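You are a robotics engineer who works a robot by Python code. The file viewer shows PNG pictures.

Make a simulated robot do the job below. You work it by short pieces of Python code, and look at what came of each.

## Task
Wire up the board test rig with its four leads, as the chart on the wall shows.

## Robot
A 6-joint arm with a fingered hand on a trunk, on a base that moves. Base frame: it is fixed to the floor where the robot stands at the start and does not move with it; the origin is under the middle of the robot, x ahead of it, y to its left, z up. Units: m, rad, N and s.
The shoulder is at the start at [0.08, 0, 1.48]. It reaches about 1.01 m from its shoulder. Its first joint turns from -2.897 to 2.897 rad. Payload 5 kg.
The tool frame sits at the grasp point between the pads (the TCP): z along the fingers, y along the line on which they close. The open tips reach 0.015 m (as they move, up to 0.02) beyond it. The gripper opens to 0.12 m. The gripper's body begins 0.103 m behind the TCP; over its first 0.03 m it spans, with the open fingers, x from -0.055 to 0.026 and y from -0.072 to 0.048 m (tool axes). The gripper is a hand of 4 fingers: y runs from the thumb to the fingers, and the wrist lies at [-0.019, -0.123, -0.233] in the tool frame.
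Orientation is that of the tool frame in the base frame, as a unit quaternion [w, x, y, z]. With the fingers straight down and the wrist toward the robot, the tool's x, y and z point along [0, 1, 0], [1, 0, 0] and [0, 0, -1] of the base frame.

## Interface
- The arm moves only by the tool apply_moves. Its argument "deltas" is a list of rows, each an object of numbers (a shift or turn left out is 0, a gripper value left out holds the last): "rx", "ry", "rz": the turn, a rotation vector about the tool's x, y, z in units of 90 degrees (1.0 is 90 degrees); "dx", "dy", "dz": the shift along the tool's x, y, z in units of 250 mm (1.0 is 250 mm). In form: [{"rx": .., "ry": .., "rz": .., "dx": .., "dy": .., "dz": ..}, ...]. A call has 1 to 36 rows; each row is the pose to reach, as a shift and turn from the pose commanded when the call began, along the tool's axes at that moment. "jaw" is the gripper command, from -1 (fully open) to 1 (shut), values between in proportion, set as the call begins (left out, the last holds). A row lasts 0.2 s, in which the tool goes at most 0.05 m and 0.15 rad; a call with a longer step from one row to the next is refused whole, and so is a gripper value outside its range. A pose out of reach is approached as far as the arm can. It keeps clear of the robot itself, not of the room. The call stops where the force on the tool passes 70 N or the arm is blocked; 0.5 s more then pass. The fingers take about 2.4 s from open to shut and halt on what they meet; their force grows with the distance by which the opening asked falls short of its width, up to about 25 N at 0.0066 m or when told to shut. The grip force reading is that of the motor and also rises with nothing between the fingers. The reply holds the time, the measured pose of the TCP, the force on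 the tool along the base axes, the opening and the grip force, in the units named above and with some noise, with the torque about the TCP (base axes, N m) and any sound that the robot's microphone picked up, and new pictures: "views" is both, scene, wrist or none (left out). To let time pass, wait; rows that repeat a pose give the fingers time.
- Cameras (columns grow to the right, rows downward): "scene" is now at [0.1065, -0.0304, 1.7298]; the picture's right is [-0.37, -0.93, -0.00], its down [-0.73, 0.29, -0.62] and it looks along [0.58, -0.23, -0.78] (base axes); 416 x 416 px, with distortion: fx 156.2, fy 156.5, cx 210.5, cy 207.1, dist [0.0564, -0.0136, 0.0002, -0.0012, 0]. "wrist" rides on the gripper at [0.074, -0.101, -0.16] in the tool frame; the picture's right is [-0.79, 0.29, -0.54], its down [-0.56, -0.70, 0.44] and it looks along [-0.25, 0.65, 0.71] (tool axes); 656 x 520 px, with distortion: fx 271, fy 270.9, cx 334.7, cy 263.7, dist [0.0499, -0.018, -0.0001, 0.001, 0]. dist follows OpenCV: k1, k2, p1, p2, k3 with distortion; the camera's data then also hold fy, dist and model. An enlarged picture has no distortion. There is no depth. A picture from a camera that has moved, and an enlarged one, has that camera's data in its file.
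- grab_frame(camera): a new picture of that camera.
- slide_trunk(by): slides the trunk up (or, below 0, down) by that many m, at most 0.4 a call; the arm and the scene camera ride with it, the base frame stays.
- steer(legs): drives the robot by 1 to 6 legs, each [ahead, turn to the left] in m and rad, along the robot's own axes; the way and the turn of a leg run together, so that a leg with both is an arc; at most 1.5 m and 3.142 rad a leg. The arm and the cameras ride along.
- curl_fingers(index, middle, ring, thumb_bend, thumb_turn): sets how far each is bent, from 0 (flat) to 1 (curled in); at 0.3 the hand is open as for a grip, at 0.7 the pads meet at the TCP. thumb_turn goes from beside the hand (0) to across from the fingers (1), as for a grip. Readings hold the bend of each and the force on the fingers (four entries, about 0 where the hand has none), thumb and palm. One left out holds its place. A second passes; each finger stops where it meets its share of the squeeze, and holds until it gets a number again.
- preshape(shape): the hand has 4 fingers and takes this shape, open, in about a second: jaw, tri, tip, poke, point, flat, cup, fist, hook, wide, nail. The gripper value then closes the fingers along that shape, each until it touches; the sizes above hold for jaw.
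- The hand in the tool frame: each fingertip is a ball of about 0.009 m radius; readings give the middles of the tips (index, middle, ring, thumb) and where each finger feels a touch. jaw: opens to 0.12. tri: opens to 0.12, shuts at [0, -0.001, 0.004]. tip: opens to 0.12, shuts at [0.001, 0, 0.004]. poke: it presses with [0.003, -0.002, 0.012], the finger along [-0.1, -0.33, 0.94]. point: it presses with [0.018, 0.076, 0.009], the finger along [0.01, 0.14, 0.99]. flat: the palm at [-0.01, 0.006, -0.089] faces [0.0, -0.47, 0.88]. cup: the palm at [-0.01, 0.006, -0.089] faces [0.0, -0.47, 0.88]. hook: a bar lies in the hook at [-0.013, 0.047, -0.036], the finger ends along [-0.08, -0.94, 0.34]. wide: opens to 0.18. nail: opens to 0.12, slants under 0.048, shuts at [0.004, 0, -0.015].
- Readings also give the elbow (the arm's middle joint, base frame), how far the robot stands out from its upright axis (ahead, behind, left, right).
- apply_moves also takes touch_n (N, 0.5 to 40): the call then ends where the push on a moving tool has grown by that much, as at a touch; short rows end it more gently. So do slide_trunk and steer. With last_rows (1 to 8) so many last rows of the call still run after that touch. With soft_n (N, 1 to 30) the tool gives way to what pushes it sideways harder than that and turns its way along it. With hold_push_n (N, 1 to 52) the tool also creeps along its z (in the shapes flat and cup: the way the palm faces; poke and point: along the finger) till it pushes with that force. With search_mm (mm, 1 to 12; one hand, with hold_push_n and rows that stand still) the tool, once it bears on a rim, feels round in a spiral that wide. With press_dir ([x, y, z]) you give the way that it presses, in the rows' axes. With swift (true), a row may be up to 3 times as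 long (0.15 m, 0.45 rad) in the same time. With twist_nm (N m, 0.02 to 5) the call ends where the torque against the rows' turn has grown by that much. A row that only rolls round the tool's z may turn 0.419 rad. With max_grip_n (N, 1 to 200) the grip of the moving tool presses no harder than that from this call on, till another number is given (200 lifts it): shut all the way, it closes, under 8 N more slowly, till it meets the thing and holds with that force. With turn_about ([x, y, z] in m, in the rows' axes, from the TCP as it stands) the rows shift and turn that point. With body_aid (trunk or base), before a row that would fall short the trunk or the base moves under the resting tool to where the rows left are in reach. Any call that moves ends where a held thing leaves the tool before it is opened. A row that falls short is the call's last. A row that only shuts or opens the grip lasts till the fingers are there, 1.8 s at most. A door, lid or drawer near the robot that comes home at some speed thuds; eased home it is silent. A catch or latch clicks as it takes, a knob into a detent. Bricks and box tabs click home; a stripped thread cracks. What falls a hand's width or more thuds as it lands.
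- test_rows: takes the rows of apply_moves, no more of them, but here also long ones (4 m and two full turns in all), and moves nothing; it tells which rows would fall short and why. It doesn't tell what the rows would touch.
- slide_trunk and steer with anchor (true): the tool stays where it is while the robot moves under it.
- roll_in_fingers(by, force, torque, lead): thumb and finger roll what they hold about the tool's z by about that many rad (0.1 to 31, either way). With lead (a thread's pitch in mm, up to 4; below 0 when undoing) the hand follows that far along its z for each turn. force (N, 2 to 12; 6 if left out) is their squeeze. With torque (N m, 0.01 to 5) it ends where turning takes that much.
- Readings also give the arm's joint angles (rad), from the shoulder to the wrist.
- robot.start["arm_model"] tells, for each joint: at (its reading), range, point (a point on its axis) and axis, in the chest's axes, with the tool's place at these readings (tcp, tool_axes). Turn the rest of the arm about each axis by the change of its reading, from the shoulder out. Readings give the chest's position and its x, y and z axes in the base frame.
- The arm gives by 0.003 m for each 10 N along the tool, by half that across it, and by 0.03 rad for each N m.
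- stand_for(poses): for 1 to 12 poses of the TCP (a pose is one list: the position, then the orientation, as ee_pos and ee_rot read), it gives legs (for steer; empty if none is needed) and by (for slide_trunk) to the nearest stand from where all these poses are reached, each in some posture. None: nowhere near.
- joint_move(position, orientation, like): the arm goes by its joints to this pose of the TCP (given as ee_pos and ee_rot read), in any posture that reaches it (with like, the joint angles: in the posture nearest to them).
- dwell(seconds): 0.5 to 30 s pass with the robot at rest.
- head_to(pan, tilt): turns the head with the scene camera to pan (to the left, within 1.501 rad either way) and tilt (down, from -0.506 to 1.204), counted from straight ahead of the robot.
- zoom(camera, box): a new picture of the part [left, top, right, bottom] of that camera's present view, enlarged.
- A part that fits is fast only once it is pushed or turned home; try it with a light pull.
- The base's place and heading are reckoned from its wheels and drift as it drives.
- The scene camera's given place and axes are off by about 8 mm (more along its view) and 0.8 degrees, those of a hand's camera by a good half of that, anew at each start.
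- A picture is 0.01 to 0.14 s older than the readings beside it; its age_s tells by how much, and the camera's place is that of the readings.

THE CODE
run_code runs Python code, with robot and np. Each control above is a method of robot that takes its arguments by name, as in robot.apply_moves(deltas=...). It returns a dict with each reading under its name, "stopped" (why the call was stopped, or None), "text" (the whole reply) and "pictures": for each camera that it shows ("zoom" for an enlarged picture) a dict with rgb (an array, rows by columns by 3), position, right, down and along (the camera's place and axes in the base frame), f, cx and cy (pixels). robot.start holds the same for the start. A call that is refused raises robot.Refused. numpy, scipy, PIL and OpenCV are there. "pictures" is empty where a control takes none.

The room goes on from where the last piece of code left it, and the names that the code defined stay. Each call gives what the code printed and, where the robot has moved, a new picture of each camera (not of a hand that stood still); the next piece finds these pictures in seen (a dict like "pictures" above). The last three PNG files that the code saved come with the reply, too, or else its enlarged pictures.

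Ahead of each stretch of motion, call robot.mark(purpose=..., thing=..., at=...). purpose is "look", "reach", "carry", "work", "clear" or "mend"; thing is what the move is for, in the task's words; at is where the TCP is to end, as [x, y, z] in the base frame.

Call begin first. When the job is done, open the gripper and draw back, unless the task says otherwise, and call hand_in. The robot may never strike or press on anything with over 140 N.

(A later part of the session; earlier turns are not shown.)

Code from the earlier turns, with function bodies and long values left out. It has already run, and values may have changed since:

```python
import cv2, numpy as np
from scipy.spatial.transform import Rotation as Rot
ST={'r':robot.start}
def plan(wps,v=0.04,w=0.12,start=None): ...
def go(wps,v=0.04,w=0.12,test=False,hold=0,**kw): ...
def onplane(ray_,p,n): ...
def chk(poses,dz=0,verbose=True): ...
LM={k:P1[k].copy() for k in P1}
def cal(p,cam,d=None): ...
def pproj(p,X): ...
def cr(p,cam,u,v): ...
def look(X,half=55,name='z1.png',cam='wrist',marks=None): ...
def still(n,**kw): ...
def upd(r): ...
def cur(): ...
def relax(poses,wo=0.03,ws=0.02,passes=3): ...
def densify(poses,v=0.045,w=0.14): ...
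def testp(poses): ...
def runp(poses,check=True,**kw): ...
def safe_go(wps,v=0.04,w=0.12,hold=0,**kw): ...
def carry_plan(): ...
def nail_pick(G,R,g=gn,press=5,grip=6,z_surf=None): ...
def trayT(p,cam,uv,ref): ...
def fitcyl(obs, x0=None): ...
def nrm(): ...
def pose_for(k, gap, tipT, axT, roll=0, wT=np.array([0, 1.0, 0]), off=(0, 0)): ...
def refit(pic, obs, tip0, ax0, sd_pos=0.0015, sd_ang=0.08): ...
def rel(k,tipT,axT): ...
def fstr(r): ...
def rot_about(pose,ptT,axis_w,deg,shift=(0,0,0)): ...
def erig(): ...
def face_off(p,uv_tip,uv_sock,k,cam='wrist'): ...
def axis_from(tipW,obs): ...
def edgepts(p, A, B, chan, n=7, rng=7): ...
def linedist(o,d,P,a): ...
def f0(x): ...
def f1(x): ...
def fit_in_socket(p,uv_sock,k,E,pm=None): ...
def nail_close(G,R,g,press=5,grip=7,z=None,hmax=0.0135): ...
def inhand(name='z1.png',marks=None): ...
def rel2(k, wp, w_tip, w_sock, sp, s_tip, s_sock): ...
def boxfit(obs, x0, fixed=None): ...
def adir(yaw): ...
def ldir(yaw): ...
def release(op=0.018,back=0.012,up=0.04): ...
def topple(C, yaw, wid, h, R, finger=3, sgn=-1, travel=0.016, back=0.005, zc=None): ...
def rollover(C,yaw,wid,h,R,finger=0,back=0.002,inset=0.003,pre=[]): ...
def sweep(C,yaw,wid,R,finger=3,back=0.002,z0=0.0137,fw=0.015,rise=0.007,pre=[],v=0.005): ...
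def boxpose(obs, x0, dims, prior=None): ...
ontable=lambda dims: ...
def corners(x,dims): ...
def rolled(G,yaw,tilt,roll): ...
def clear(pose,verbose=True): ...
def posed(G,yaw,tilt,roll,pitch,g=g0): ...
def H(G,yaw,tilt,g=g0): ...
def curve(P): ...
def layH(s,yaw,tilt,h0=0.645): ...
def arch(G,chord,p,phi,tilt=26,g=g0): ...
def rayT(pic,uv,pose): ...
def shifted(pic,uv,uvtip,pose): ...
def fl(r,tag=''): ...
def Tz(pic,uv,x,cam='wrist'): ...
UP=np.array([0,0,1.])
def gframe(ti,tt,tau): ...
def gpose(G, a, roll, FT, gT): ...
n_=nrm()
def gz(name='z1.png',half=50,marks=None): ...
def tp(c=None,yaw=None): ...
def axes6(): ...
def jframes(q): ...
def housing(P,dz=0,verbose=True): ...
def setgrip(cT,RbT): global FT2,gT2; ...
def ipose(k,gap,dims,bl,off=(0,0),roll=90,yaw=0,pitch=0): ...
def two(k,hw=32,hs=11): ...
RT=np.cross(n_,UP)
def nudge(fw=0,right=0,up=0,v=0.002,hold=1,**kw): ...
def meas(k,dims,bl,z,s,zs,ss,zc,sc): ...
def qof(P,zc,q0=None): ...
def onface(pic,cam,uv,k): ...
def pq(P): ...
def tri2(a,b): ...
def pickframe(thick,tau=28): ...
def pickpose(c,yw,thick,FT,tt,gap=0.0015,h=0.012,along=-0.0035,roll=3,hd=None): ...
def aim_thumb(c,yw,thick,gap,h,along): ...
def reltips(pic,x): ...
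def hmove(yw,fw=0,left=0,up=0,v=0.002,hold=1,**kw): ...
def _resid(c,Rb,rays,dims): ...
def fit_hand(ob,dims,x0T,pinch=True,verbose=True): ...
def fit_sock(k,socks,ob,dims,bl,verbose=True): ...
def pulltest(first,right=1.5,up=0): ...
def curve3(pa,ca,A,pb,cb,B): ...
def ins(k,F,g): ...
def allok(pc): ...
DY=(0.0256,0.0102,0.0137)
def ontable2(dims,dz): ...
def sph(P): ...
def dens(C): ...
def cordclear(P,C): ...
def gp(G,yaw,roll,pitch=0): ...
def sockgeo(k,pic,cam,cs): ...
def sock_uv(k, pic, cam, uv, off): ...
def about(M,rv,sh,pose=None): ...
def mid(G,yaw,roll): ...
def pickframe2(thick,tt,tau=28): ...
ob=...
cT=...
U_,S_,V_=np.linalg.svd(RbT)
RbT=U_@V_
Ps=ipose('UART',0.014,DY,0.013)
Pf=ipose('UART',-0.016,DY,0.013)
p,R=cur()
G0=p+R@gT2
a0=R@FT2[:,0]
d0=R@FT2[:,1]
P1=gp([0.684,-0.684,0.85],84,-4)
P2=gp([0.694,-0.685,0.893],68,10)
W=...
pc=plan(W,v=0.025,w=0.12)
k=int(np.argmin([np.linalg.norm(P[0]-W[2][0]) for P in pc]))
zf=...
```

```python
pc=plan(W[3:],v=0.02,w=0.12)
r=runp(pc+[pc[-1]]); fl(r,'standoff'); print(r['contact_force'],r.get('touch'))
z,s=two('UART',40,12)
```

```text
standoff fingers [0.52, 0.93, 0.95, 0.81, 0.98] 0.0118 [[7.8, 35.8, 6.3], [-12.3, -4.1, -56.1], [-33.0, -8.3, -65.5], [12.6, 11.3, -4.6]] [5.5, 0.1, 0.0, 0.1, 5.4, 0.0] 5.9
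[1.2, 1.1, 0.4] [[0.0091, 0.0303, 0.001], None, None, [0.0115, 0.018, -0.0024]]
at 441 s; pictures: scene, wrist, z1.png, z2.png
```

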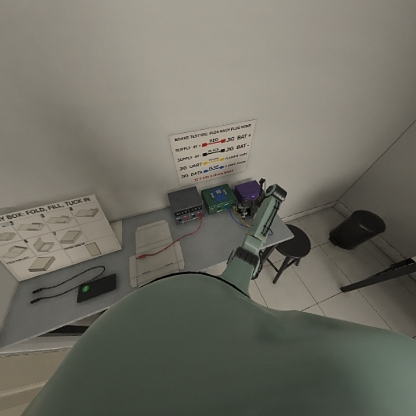

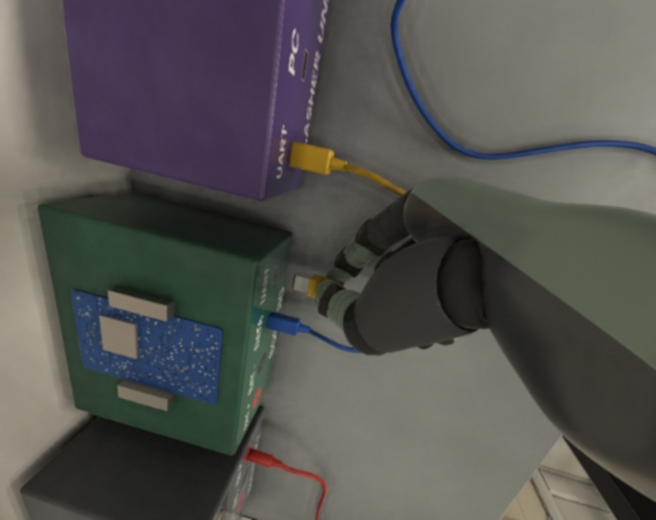

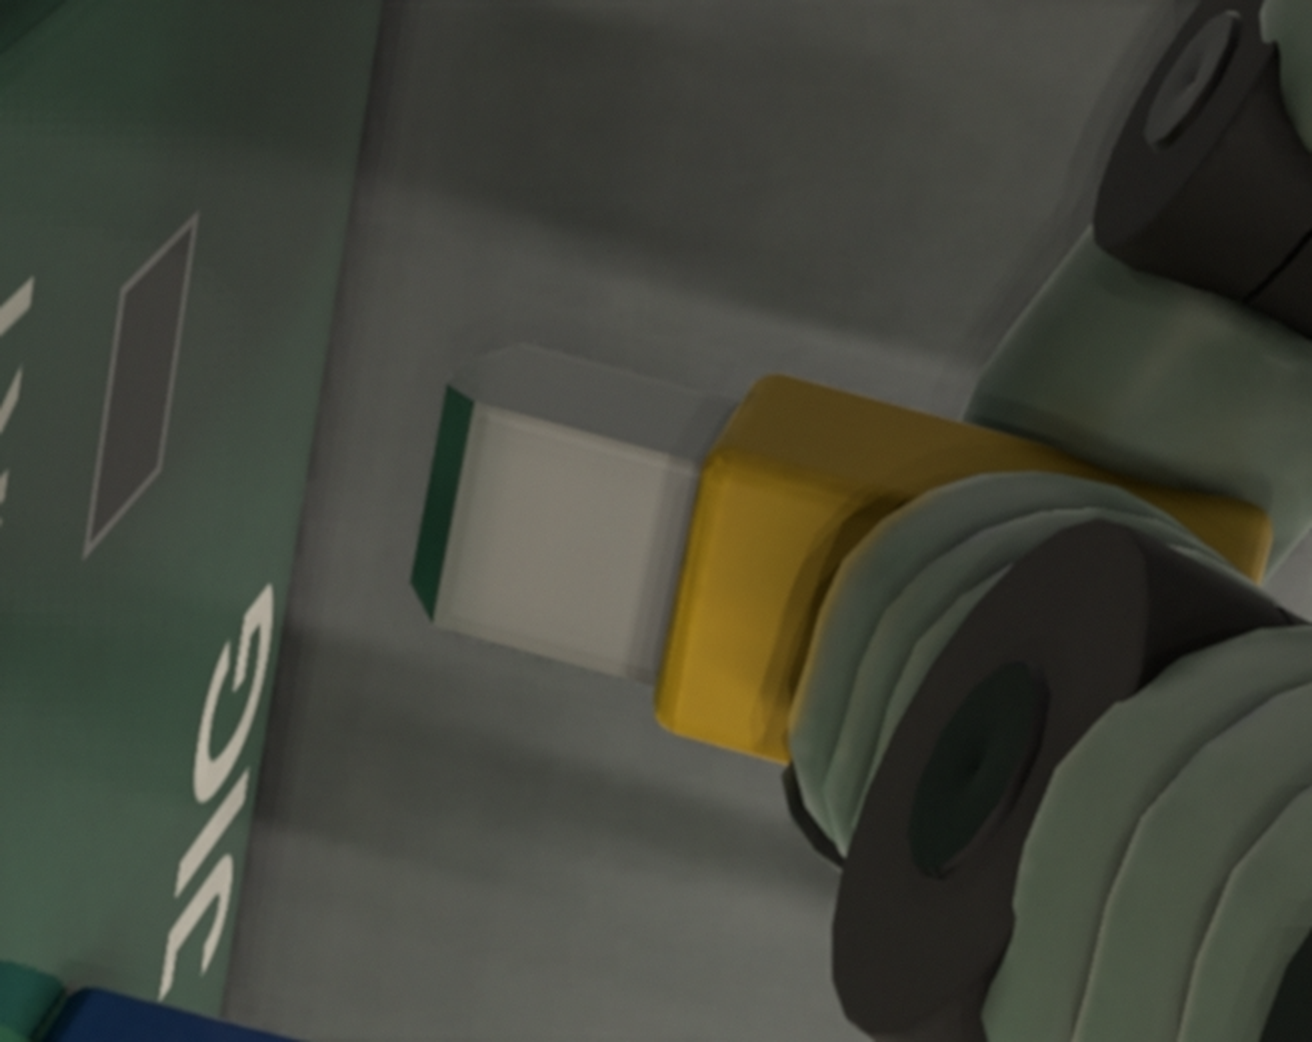

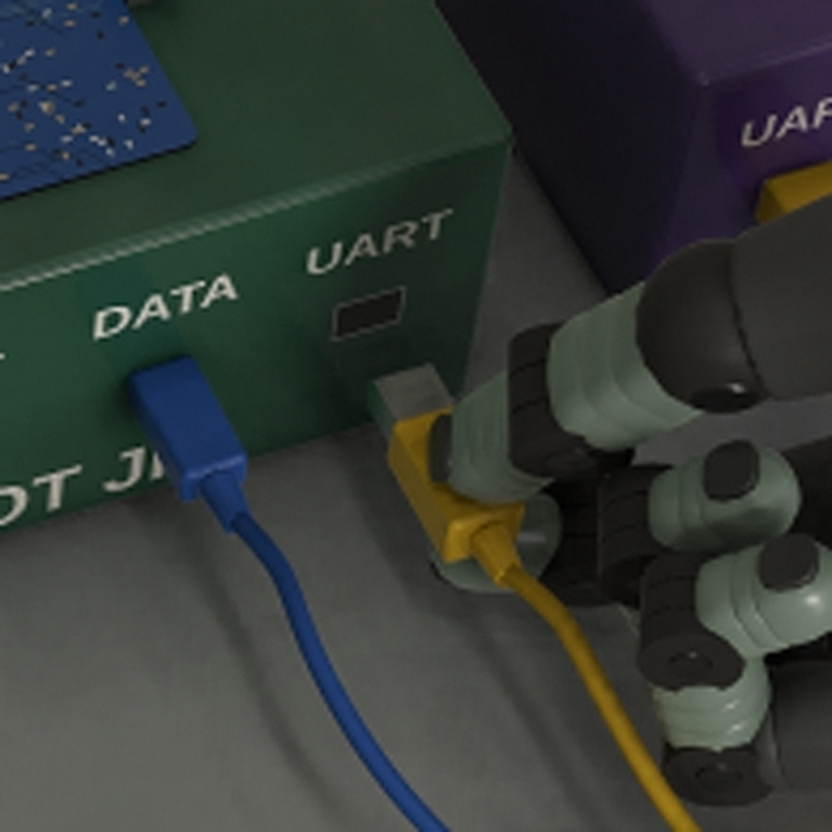

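```python
ob=[(z,'wrist',(768,372),(1,-1,1)),(z,'wrist',(708,455),(1,1,1)),(z,'wrist',(653,722),(1,1,-1)),(z,'wrist',(1274,510),(-1,-1,1)),(z,'wrist',(785,765),(0,1,-1)),
    (s,'scene',(395,425),(1,1,-1)),(s,'scene',(387,462),(1,-1,-1)),(s,'scene',(451,527),(-1,1,-1)),(s,'scene',(444,565),(-1,-1,-1)),(s,'scene',(525,504),(-1,1,1))]
c1,R1,o=fit_sock('UART',[(z,'wrist',(141.7,383.5)),(s,'scene',(369,312.5))],ob,DY,0.013)
print(c1,cT,np.degrees(Rot.from_matrix(RbT.T@R1).as_rotvec()))
sockgeo('UART',z,'wrist',[(121,290),(199,210),(161,471),(83,561)])
sockgeo('UART',s,'scene',[(337,307),(405,286),(401,317),(332,340)])
print(ST['r']['joint angles'])
```

```text
wrist shift [-2.   0.3 -0.5] scene shift [-1.2  0.8 -1.2] 
 {'gap': 14.9, 'right': -1.6, 'up': -2.3, 'yaw': 0.3, 'pitch': -2.0, 'roll': 0.3} rms 0.17
 res [0.4, 0.2, 0.26, 0.37, 0.52, 0.2, 0.12, 0.26, 0.35, 0.28]
[0.0111 0.0222 0.0067] [0.0132 0.0219 0.007 ] [ 0.0306  0.1745 -2.0917]
centre-LM right 3.6 up 7.4 [(np.float64(6.8), np.float64(5.1)), (np.float64(6.9), np.float64(-5.0)), (np.float64(-6.8), np.float64(-5.1)), (np.float64(-6.9), np.float64(5.0))]
centre-LM right -0.1 up 3.0 [(np.float64(-6.9), np.float64(4.6)), (np.float64(6.8), np.float64(4.9)), (np.float64(7.0), np.float64(-4.3)), (np.float64(-6.9), np.float64(-5.2))]
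[0.916, 0.572, 0.0, 1.264, 0.517, -1.866, 1.257]
at 441 s; pictures: none, as the robot has not moved
```

```python
setgrip(c1,R1)
P=ipose('UART',0.003,DY,0.013,yaw=-1.0); clear(P); print((P[0]-cur()[0])*1e3)
robot.mark(purpose='work',thing='push yellow plug into JIG UART',at=[float(v) for v in ipose('UART',-0.013,DY,0.013)[0]])
r=safe_go([P],v=0.005,w=0.03,hold=1); fl(r,'pre'); print(r['contact_force'])
z,s=two('UART',32,10)
```

```text
table iDIP 12  box iTip 24 [11.3129 -1.4329  0.9292]
pre fingers [0.52, 0.93, 0.95, 0.81, 0.98] 0.0118 [[7.8, 35.8, 6.3], [-12.3, -4.1, -56.1], [-33.0, -8.3, -65.5], [12.6, 11.3, -4.6]] [5.5, 0.1, 0.0, 0.1, 5.4, 0.0] 5.9
[-0.2, 0.3, 0.0]
at 442 s; pictures: scene, wrist, z1.png, z2.png
```

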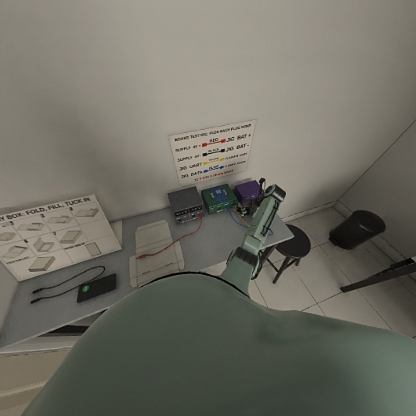

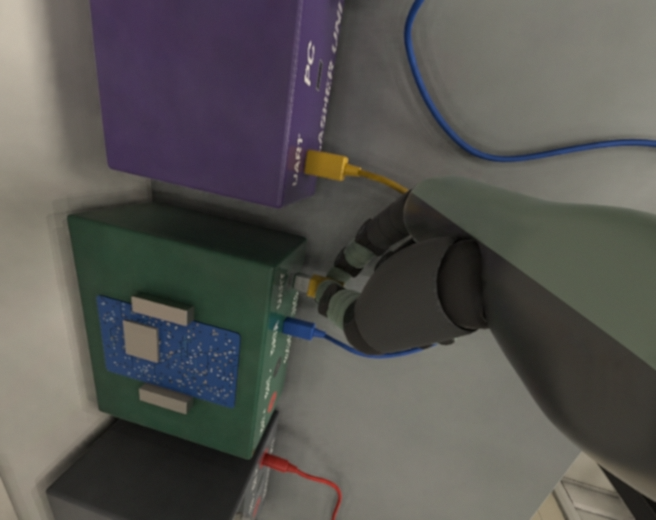

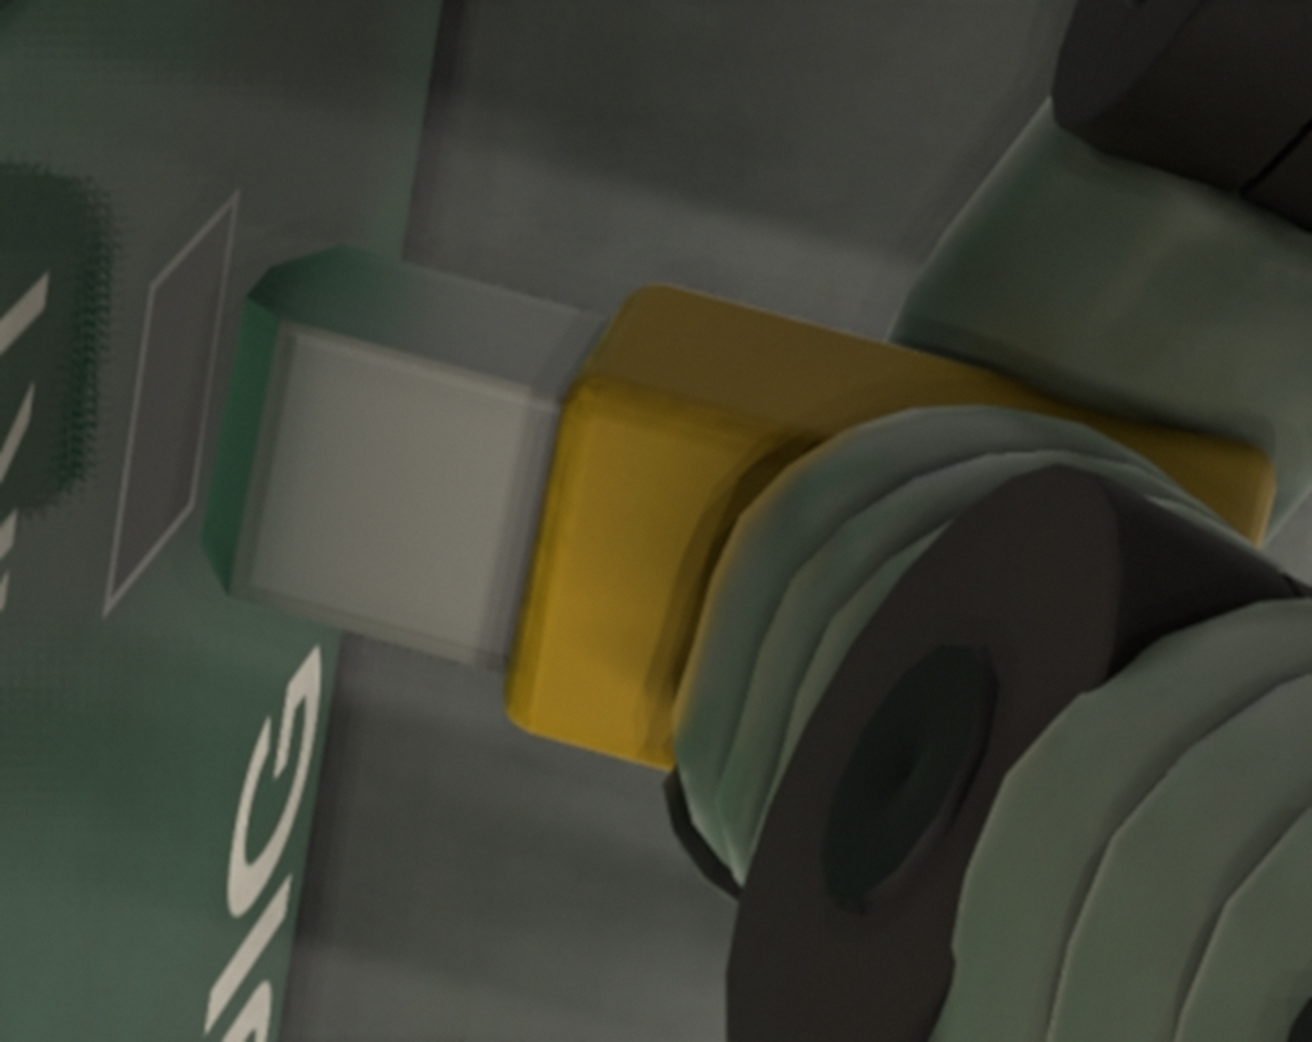

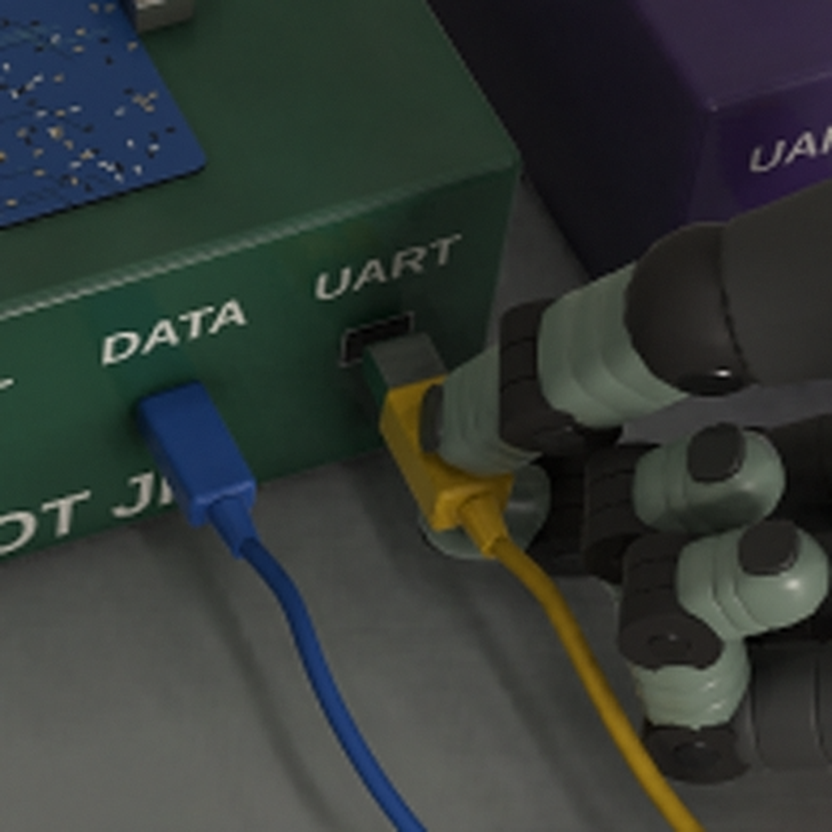

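```python
ob=[(z,'wrist',(648,281),(1,-1,1)),(z,'wrist',(573,385),(1,1,1)),(z,'wrist',(503,720),(1,1,-1)),(z,'wrist',(1277,452),(-1,-1,1)),(z,'wrist',(672,771),(0,1,-1)),
    (s,'scene',(388,392),(1,1,-1)),(s,'scene',(380,428),(1,-1,-1)),(s,'scene',(441,495),(-1,1,-1)),(s,'scene',(434,533),(-1,-1,-1)),(s,'scene',(514,473),(-1,1,1))]
c1,R1,o=fit_sock('UART',[(z,'wrist',(172.3,402)),(s,'scene',(376.5,340))],ob,DY,0.013)
print(c1,np.degrees(Rot.from_matrix(RbT.T@R1).as_rotvec()))
print(rel2('UART',z,(226,420),tuple(pproj(cal(z,'wrist'),np.array([onplane(cr(z,'wrist',172.3,402),LM['UART'],n_)+UP*0.0025]))[0]*2+.5),s,(391,340),tuple(pproj(cal(s,'scene'),np.array([onplane(cr(s,'scene',376.5,340),LM['UART'],n_)+UP*0.0025]))[0]*2+.5)))
```

```text
wrist shift [-1.9  0.1 -0.5] scene shift [-1.   0.5 -0.9] 
 {'gap': 3.2, 'right': 0.9, 'up': 0.7, 'yaw': -0.7, 'pitch': -0.4, 'roll': 0.1} rms 0.18
 res [0.44, 0.28, 0.29, 0.47, 0.4, 0.15, 0.07, 0.35, 0.36, 0.37]
[0.0116 0.0219 0.0061] [ 0.0647  0.2802 -2.4792]
two cameras: gap 3.0 left -1.3 up 0.3 [0.0001, 0.0001]
[-0.003  -0.0011  0.0003]
at 442 s; pictures: none, as the robot has not moved
```

```python
setgrip(c1,R1)
p,R=cur(); e=-RT*0.001-UP*0.0005
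r=go([(p+n_*0.0015+e,R),(p+n_*0.010+e*1.3,R)],v=0.002,hold=1,touch_n=5.5)
F=np.array(r['contact_force']); print(r['stopped'],'F fw %.1f right %.1f up %.1f'%(F@n_,F@RT,F[2]),r['finger forces'],r['touch'],r.get('sound'),(cur()[0]-p)*1e3,r['fingertips'])
z,s=two('UART',32,10)
```

```text
None F fw -4.3 right 1.0 up -0.6 [6.0, 0.0, 0.0, 0.0, 5.7, 0.0] [[0.0091, 0.0301, 0.0012], None, None, [0.0106, 0.0171, -0.0016]] None [ 8.0812  0.6271 -1.7591] [[0.0078, 0.0358, 0.0063], [-0.0123, -0.0041, -0.0561], [-0.033, -0.0083, -0.0655], [0.0132, 0.0111, -0.0063]]
at 444 s; pictures: scene, wrist, z1.png, z2.png
```

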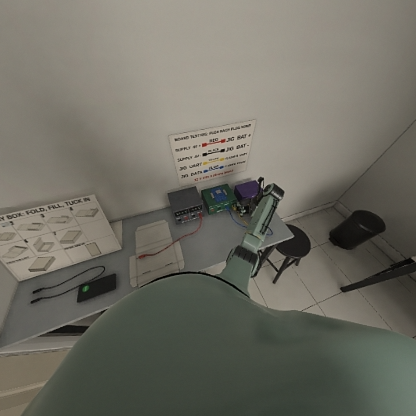

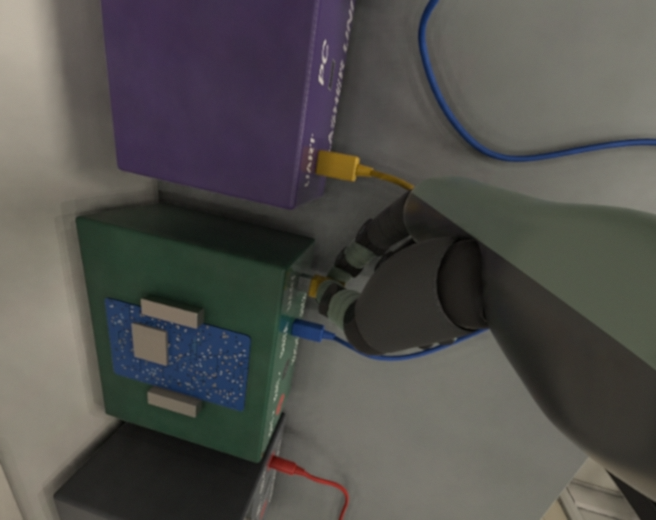

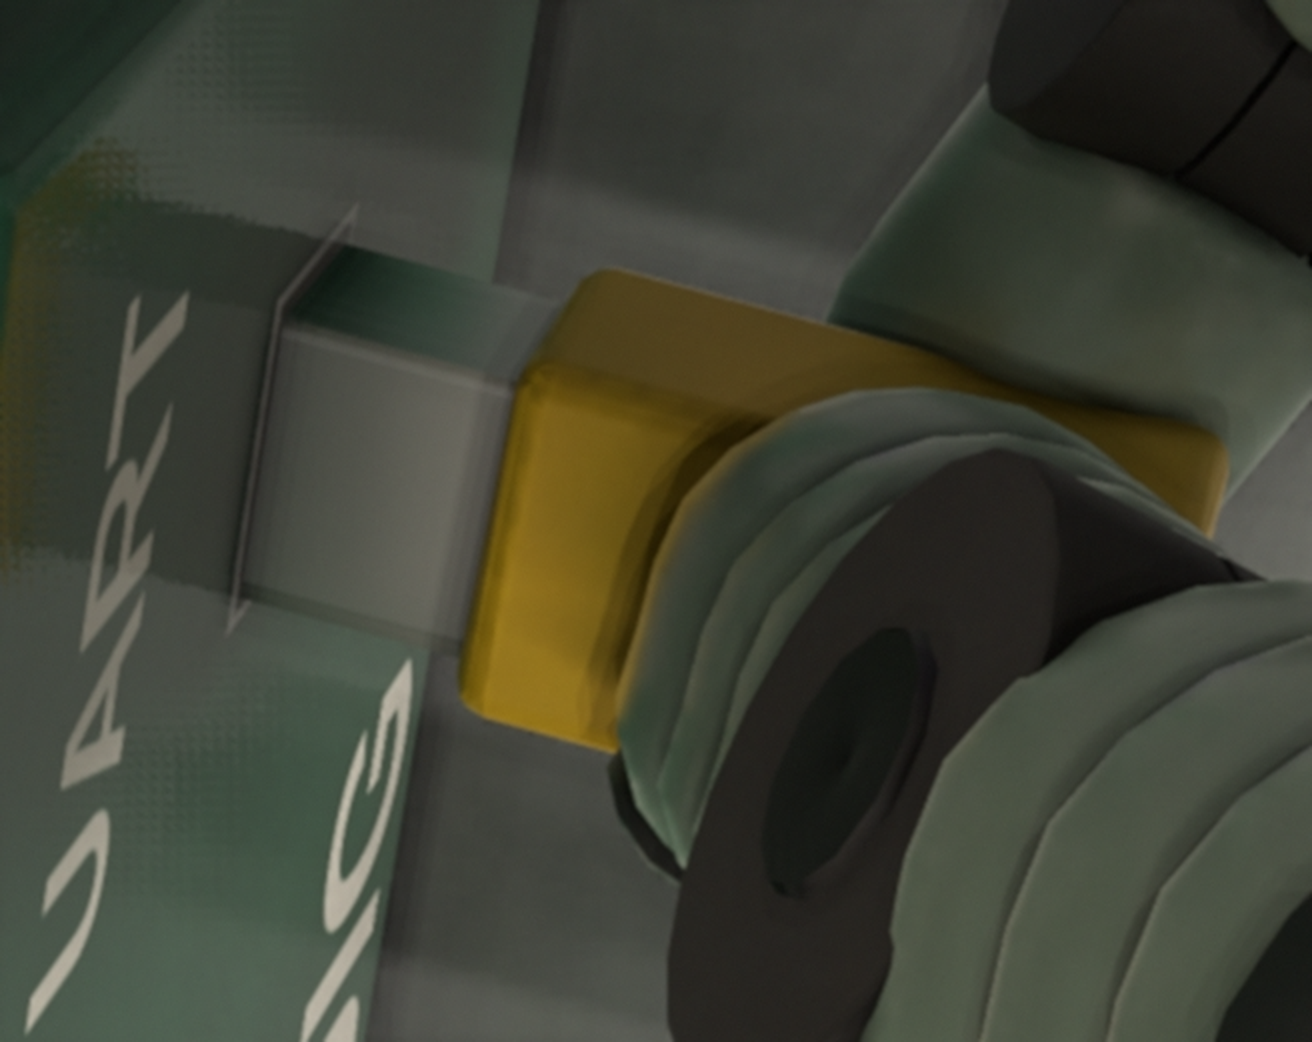

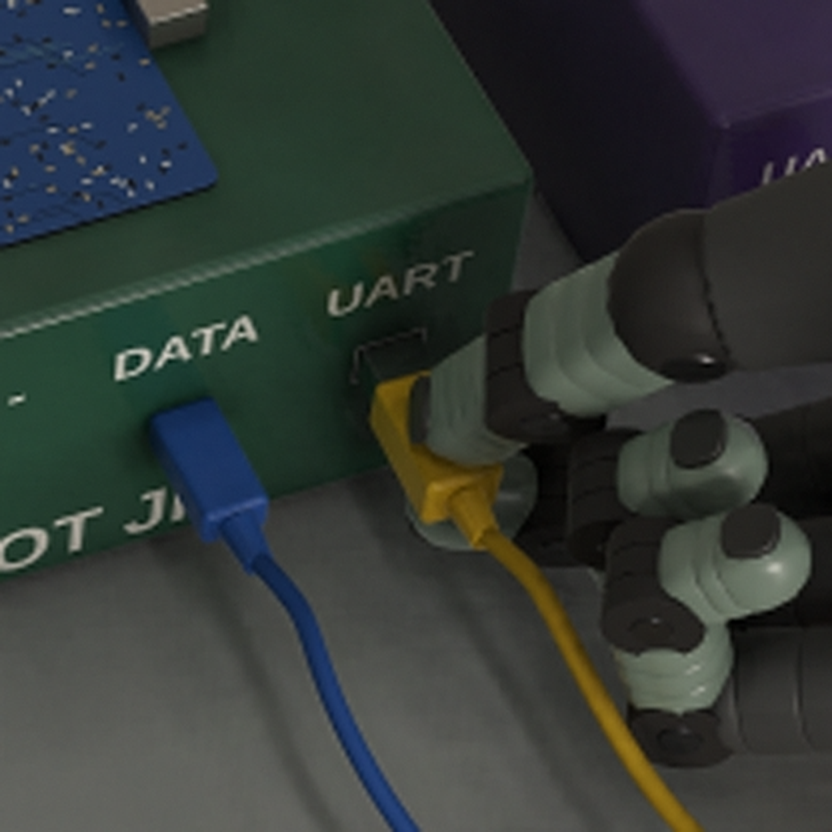

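```python
r=still(1,max_grip_n=34)
fl(robot.curl_fingers(index=0.655,thumb_bend=0.85),'tight'); F=np.array(ST['r']['contact_force']); print('F fw %.1f right %.1f up %.1f'%(F@n_,F@RT,F[2]),ST['r']['touch'])
z,s=two('UART',32,10)
```

```text
tight fingers [0.51, 0.93, 0.95, 0.8, 0.97] 0.0116 [[8.1, 34.8, 7.2], [-12.3, -4.1, -56.1], [-33.0, -8.3, -65.5], [14.8, 15.0, -8.3]] [9.3, 0.0, 0.0, 0.0, 10.6, 0.0] 9.9
F fw -4.1 right 0.6 up -0.1 [[0.009, 0.0312, 0.0009], None, None, [0.0109, 0.0196, -0.0008]]
at 445 s; pictures: scene, wrist, z1.png, z2.png
```

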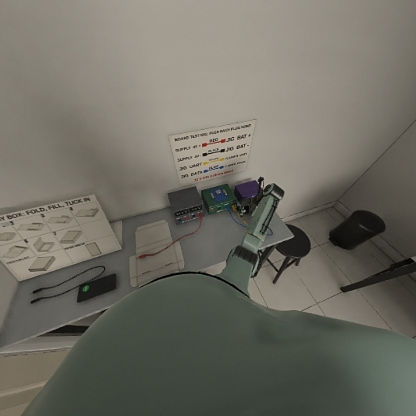

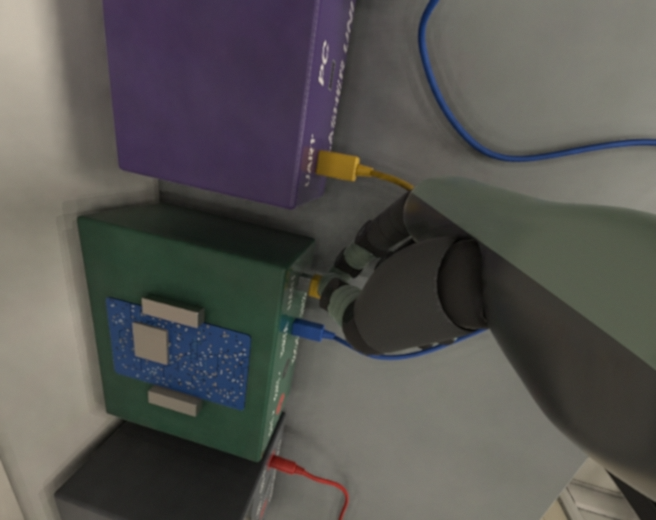

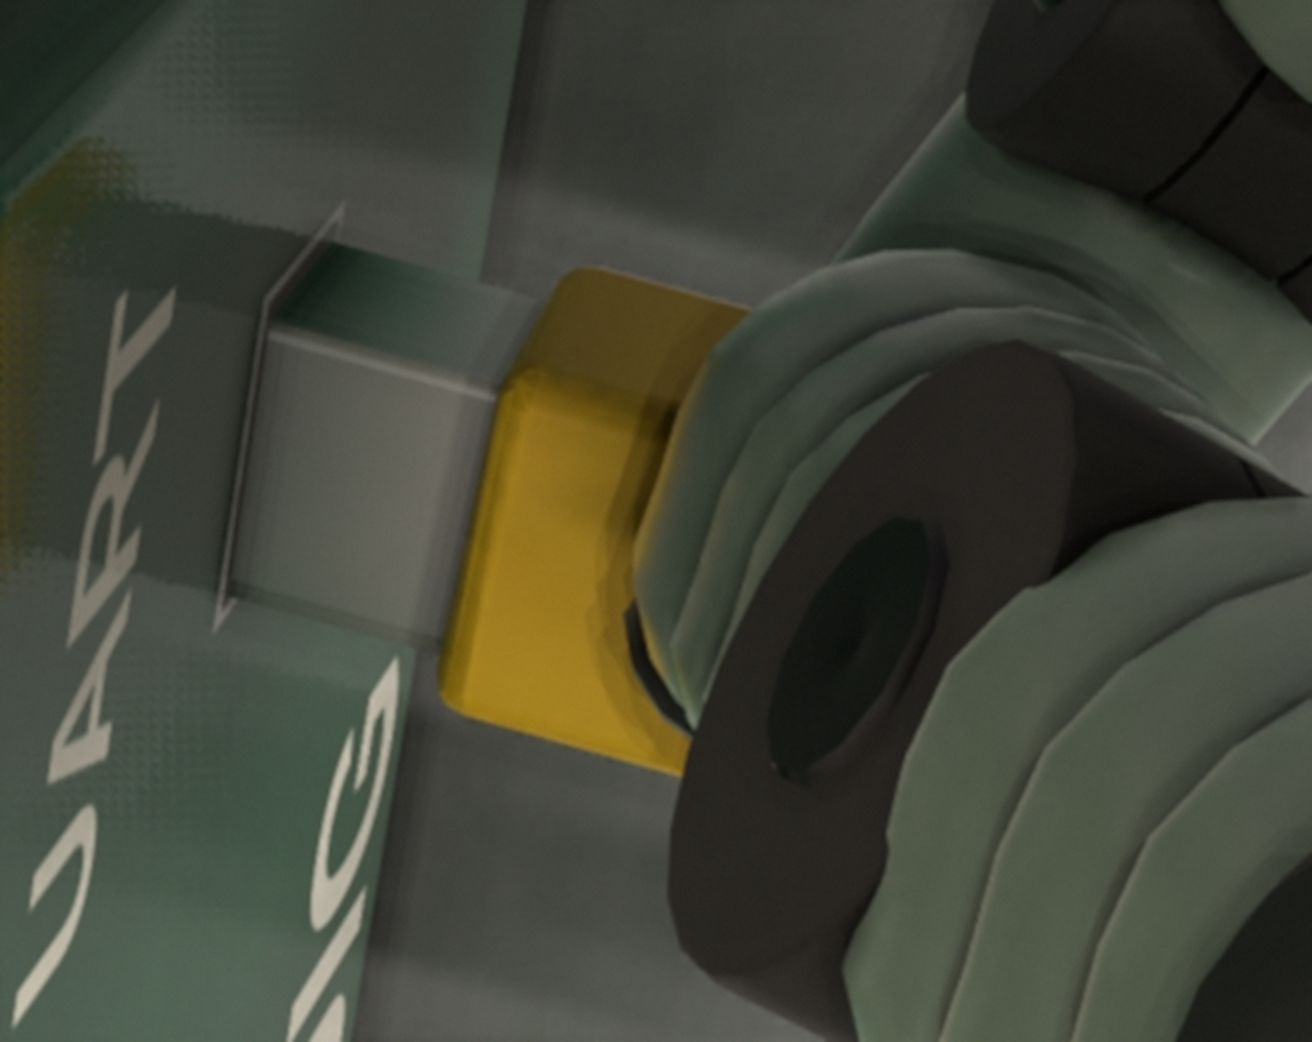

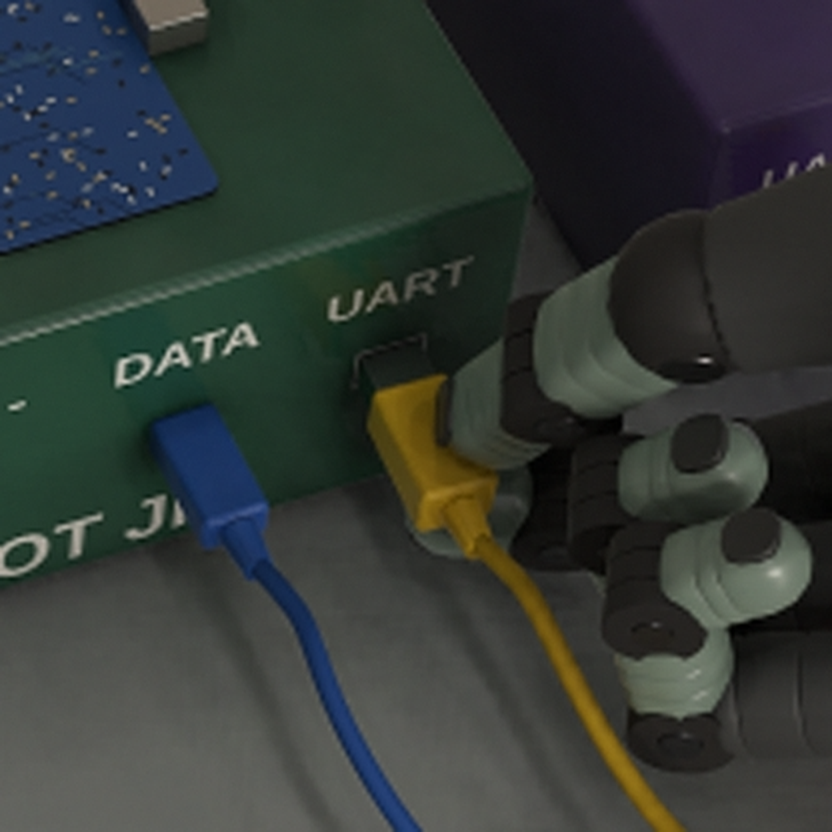

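```python
r=nudge(9.5,-1.8,0,v=0.002,hold=1,touch_n=10); print(r['touch'])
z,s=two('UART',32,10)
```

```text
None F fw -10.7 right 2.5 up 1.8 moved [4.3 1.  0.8] [9.4, 0.0, 0.1, 0.0, 11.1, 0.0] [[6.7, 34.5, 6.7], [16.2, 15.0, -8.4]] None
[[0.0083, 0.0312, 0.0006], None, None, [0.0121, 0.0187, 0.0012]]
at 447 s; pictures: scene, wrist, z1.png, z2.png
```

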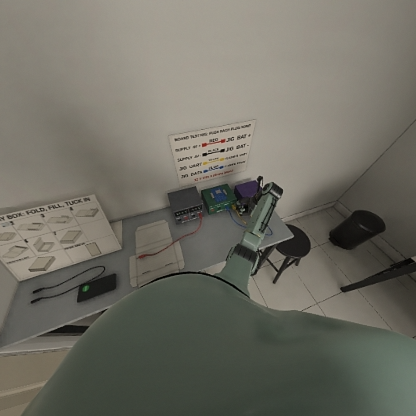

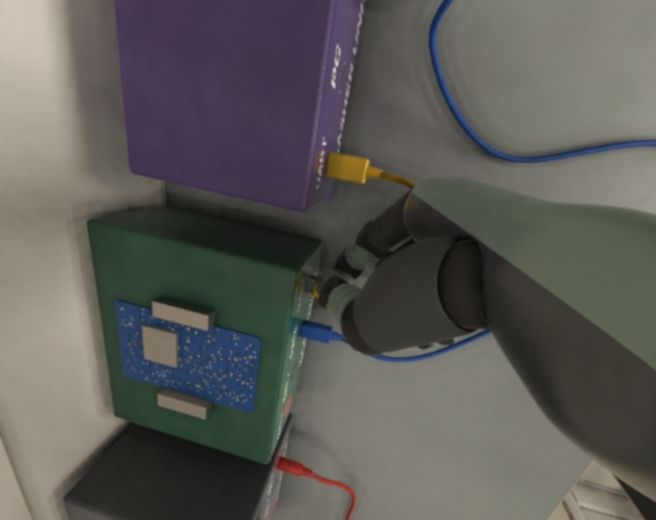

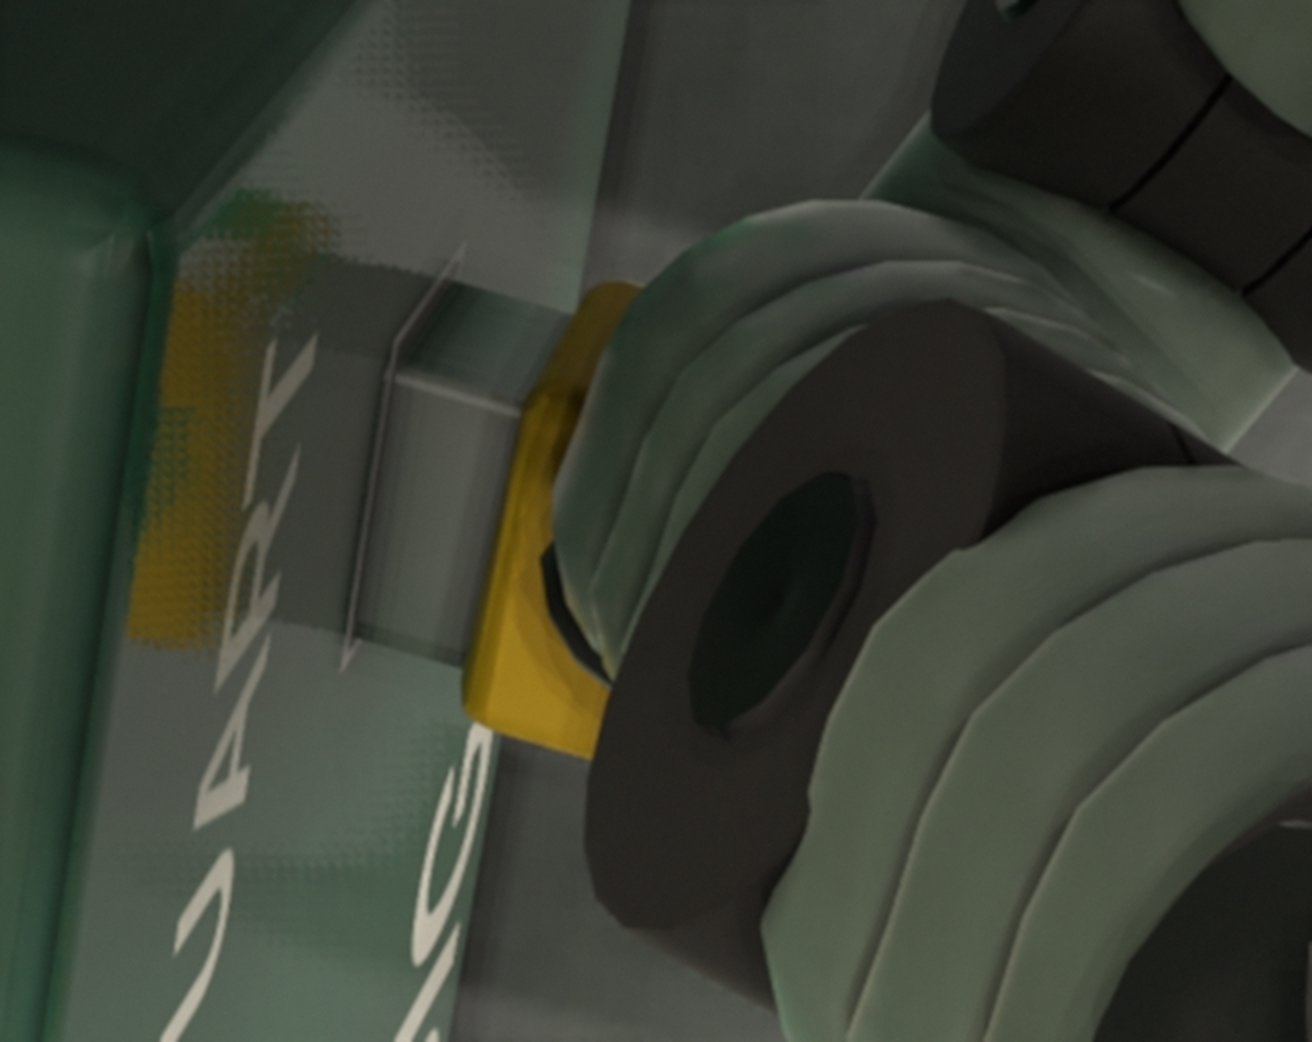

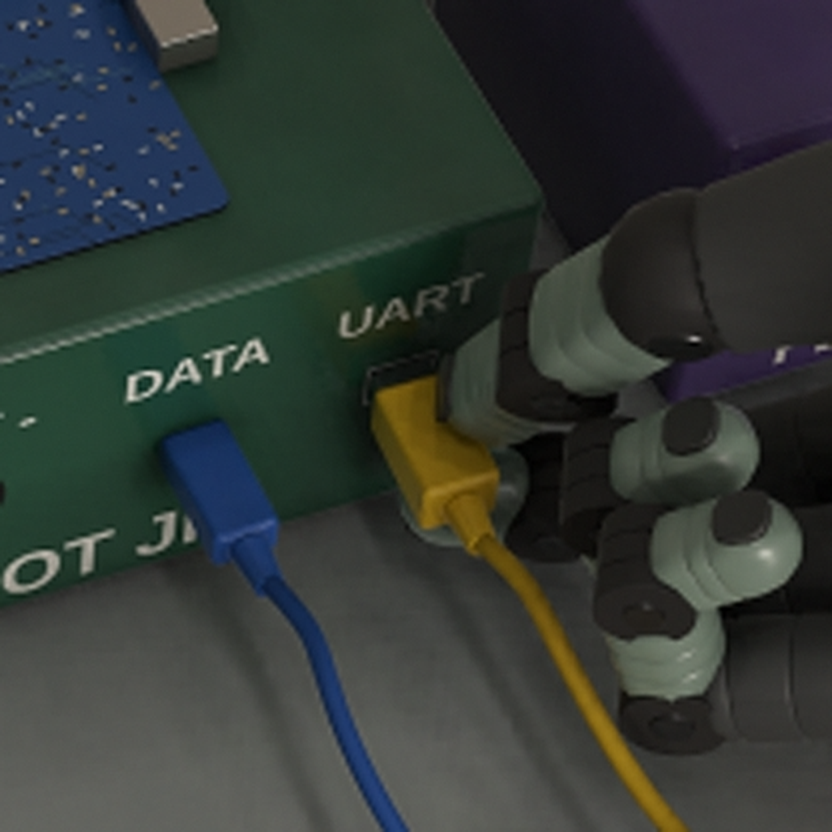

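```python
p,R=cur()
robot.mark(purpose='reach',thing='rear shoulder of the yellow plug in JIG UART',at=[float(v) for v in p-n_*0.02])
r=nudge(-4.5,1.0,-0.3,v=0.003,hold=0)
fl(robot.curl_fingers(index=0.485,thumb_bend=0.812),'loose'); print(ST['r']['contact_force'],ST['r'].get('touch'))
if ST['r']['bend'][0]>0.505: fl(robot.curl_fingers(index=0.483),'loose'); print(ST['r']['contact_force'],ST['r'].get('touch'))
z,s=two('UART',36,10)
```

```text
None F fw -3.9 right 1.4 up 2.0 moved [-1.3  1.1 -1.7] [8.4, 0.0, 0.0, 0.0, 10.3, 0.0] [[6.7, 34.5, 6.7], [16.8, 15.0, -9.0]] None
loose fingers [0.48, 0.93, 0.95, 0.8, 1.0] 0.0162 [[6.9, 39.2, 7.3], [-12.3, -4.1, -56.1], [-33.0, -8.3, -65.5], [6.3, 11.3, -4.4]] [0.0, 0.1, 0.0, 0.0, 2.4, 0.0] 0.7
[1.1, -0.6, 2.7] [None, None, None, [0.0047, 0.0186, -0.0024]]
at 449 s; pictures: scene, wrist, z1.png, z2.png
```

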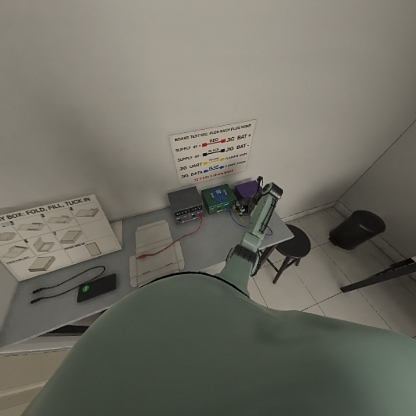

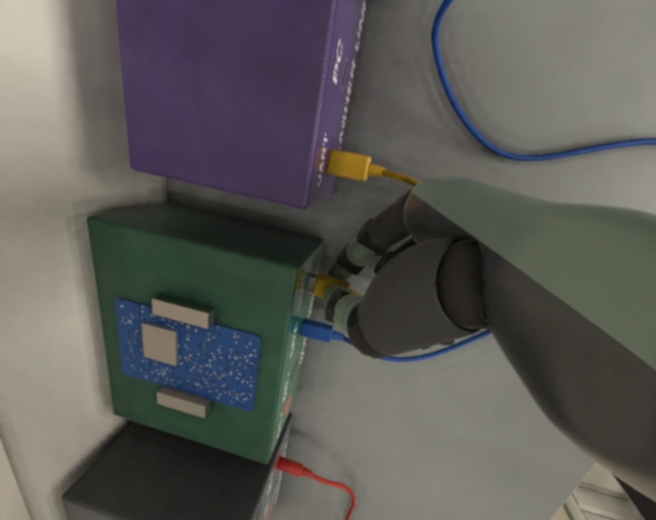

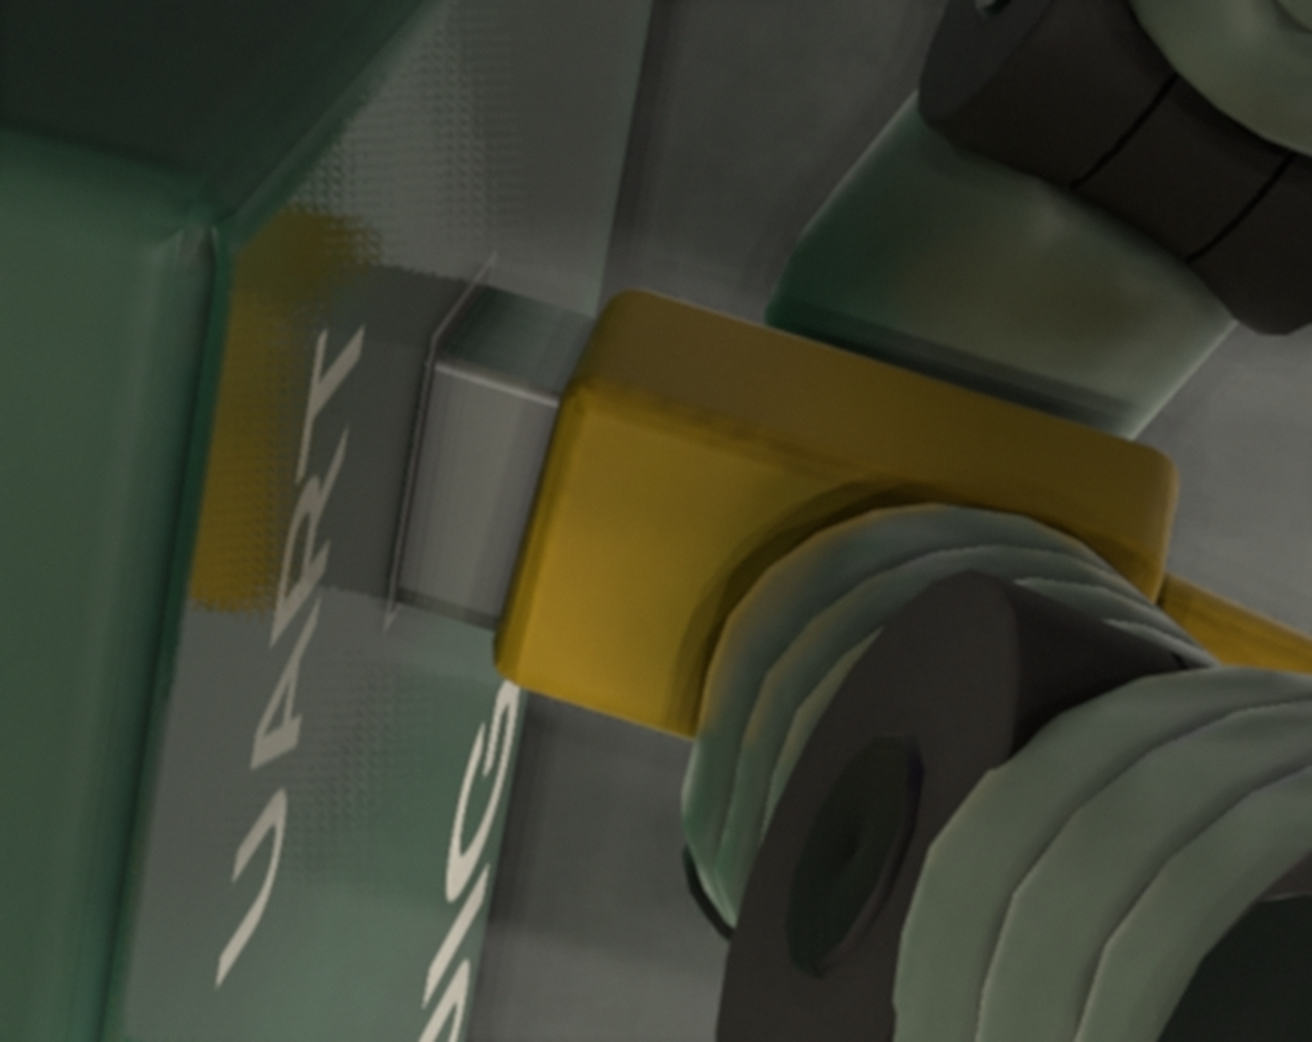

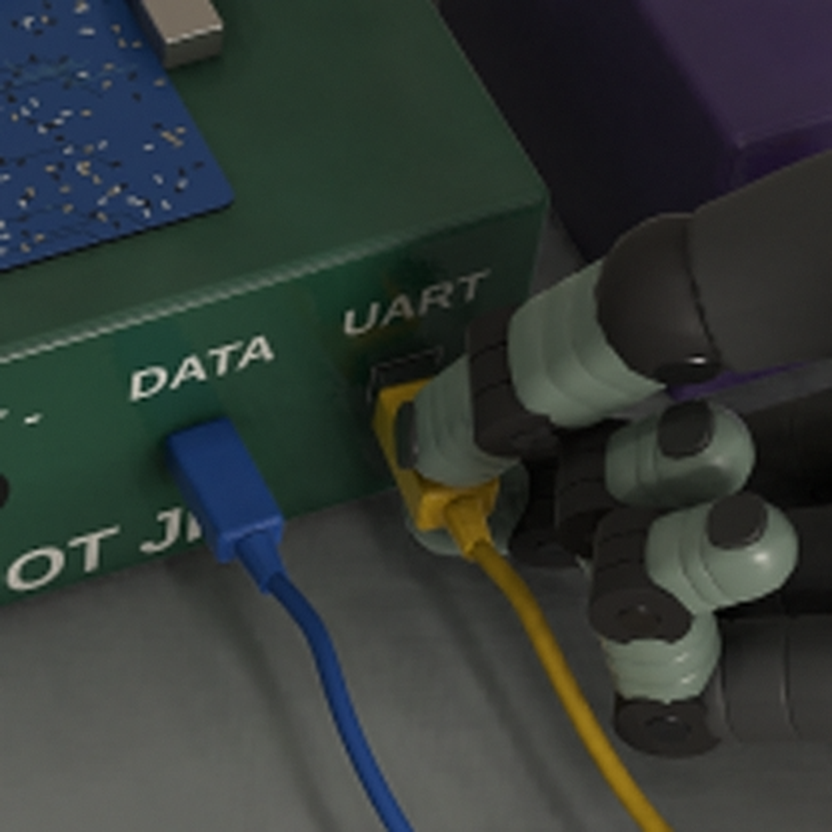

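```python
ob=[(z,'wrist',(623,287),(1,-1,1)),(z,'wrist',(571,389),(1,1,1)),(z,'wrist',(491,672),(1,1,-1)),(z,'wrist',(1181,462),(-1,-1,1)),(z,'wrist',(695,738),(0,1,-1)),
    (s,'scene',(380,391),(1,1,-1)),(s,'scene',(373,426),(1,-1,-1)),(s,'scene',(426,496),(-1,1,-1)),(s,'scene',(419,532),(-1,-1,-1))]
c1,R1,o=fit_sock('UART',[(z,'wrist',(441.5,439)),(s,'scene',(405,375))],ob,DY,0.013)
f=np.array(ST['r']['fingertips']); print('index',((f[0]-c1)@R1*1e3).round(1),'thumb',((f[3]-c1)@R1*1e3).round(1),[((np.array(q)-c1)@R1*1e3).round(1) for q in ST['r']['touch'] if q])
for nm,q in (('index neck',[0.008,0.0356,0.0065]),('thumb free',[0.0106,0.0113,-0.0064]),('thumb neck',[0.0116,0.0177,-0.0072]),('thumb pushing',[0.015,0.0168,-0.0067])): print(nm,((np.array(q)-c1)@R1*1e3).round(1))
print(ST['r']['joint angles'])
```

```text
wrist shift [-1.1 -0.2 -0.3] scene shift [-1.1  0.6 -1. ] 
 {'gap': -7.9, 'right': 0.1, 'up': -0.5, 'yaw': -4.3, 'pitch': 2.0, 'roll': -1.3} rms 0.14
 res [0.35, 0.15, 0.24, 0.33, 0.3, 0.08, 0.19, 0.35, 0.23]
index [ -1.3 -14.2   4.2] thumb [-5.5 15.6  1.1] [array([-6.5,  8. ,  2.1])]
index neck [ -0.5 -10.5   3.7]
thumb free [-2.5 17.1  4.4]
thumb neck [-2.2 11.8  8.3]
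thumb pushing [ 1.2 12.9  8.8]
[0.887, 0.59, 0.0, 1.225, 0.529, -1.796, 1.281]
at 449 s; pictures: none, as the robot has not moved
```

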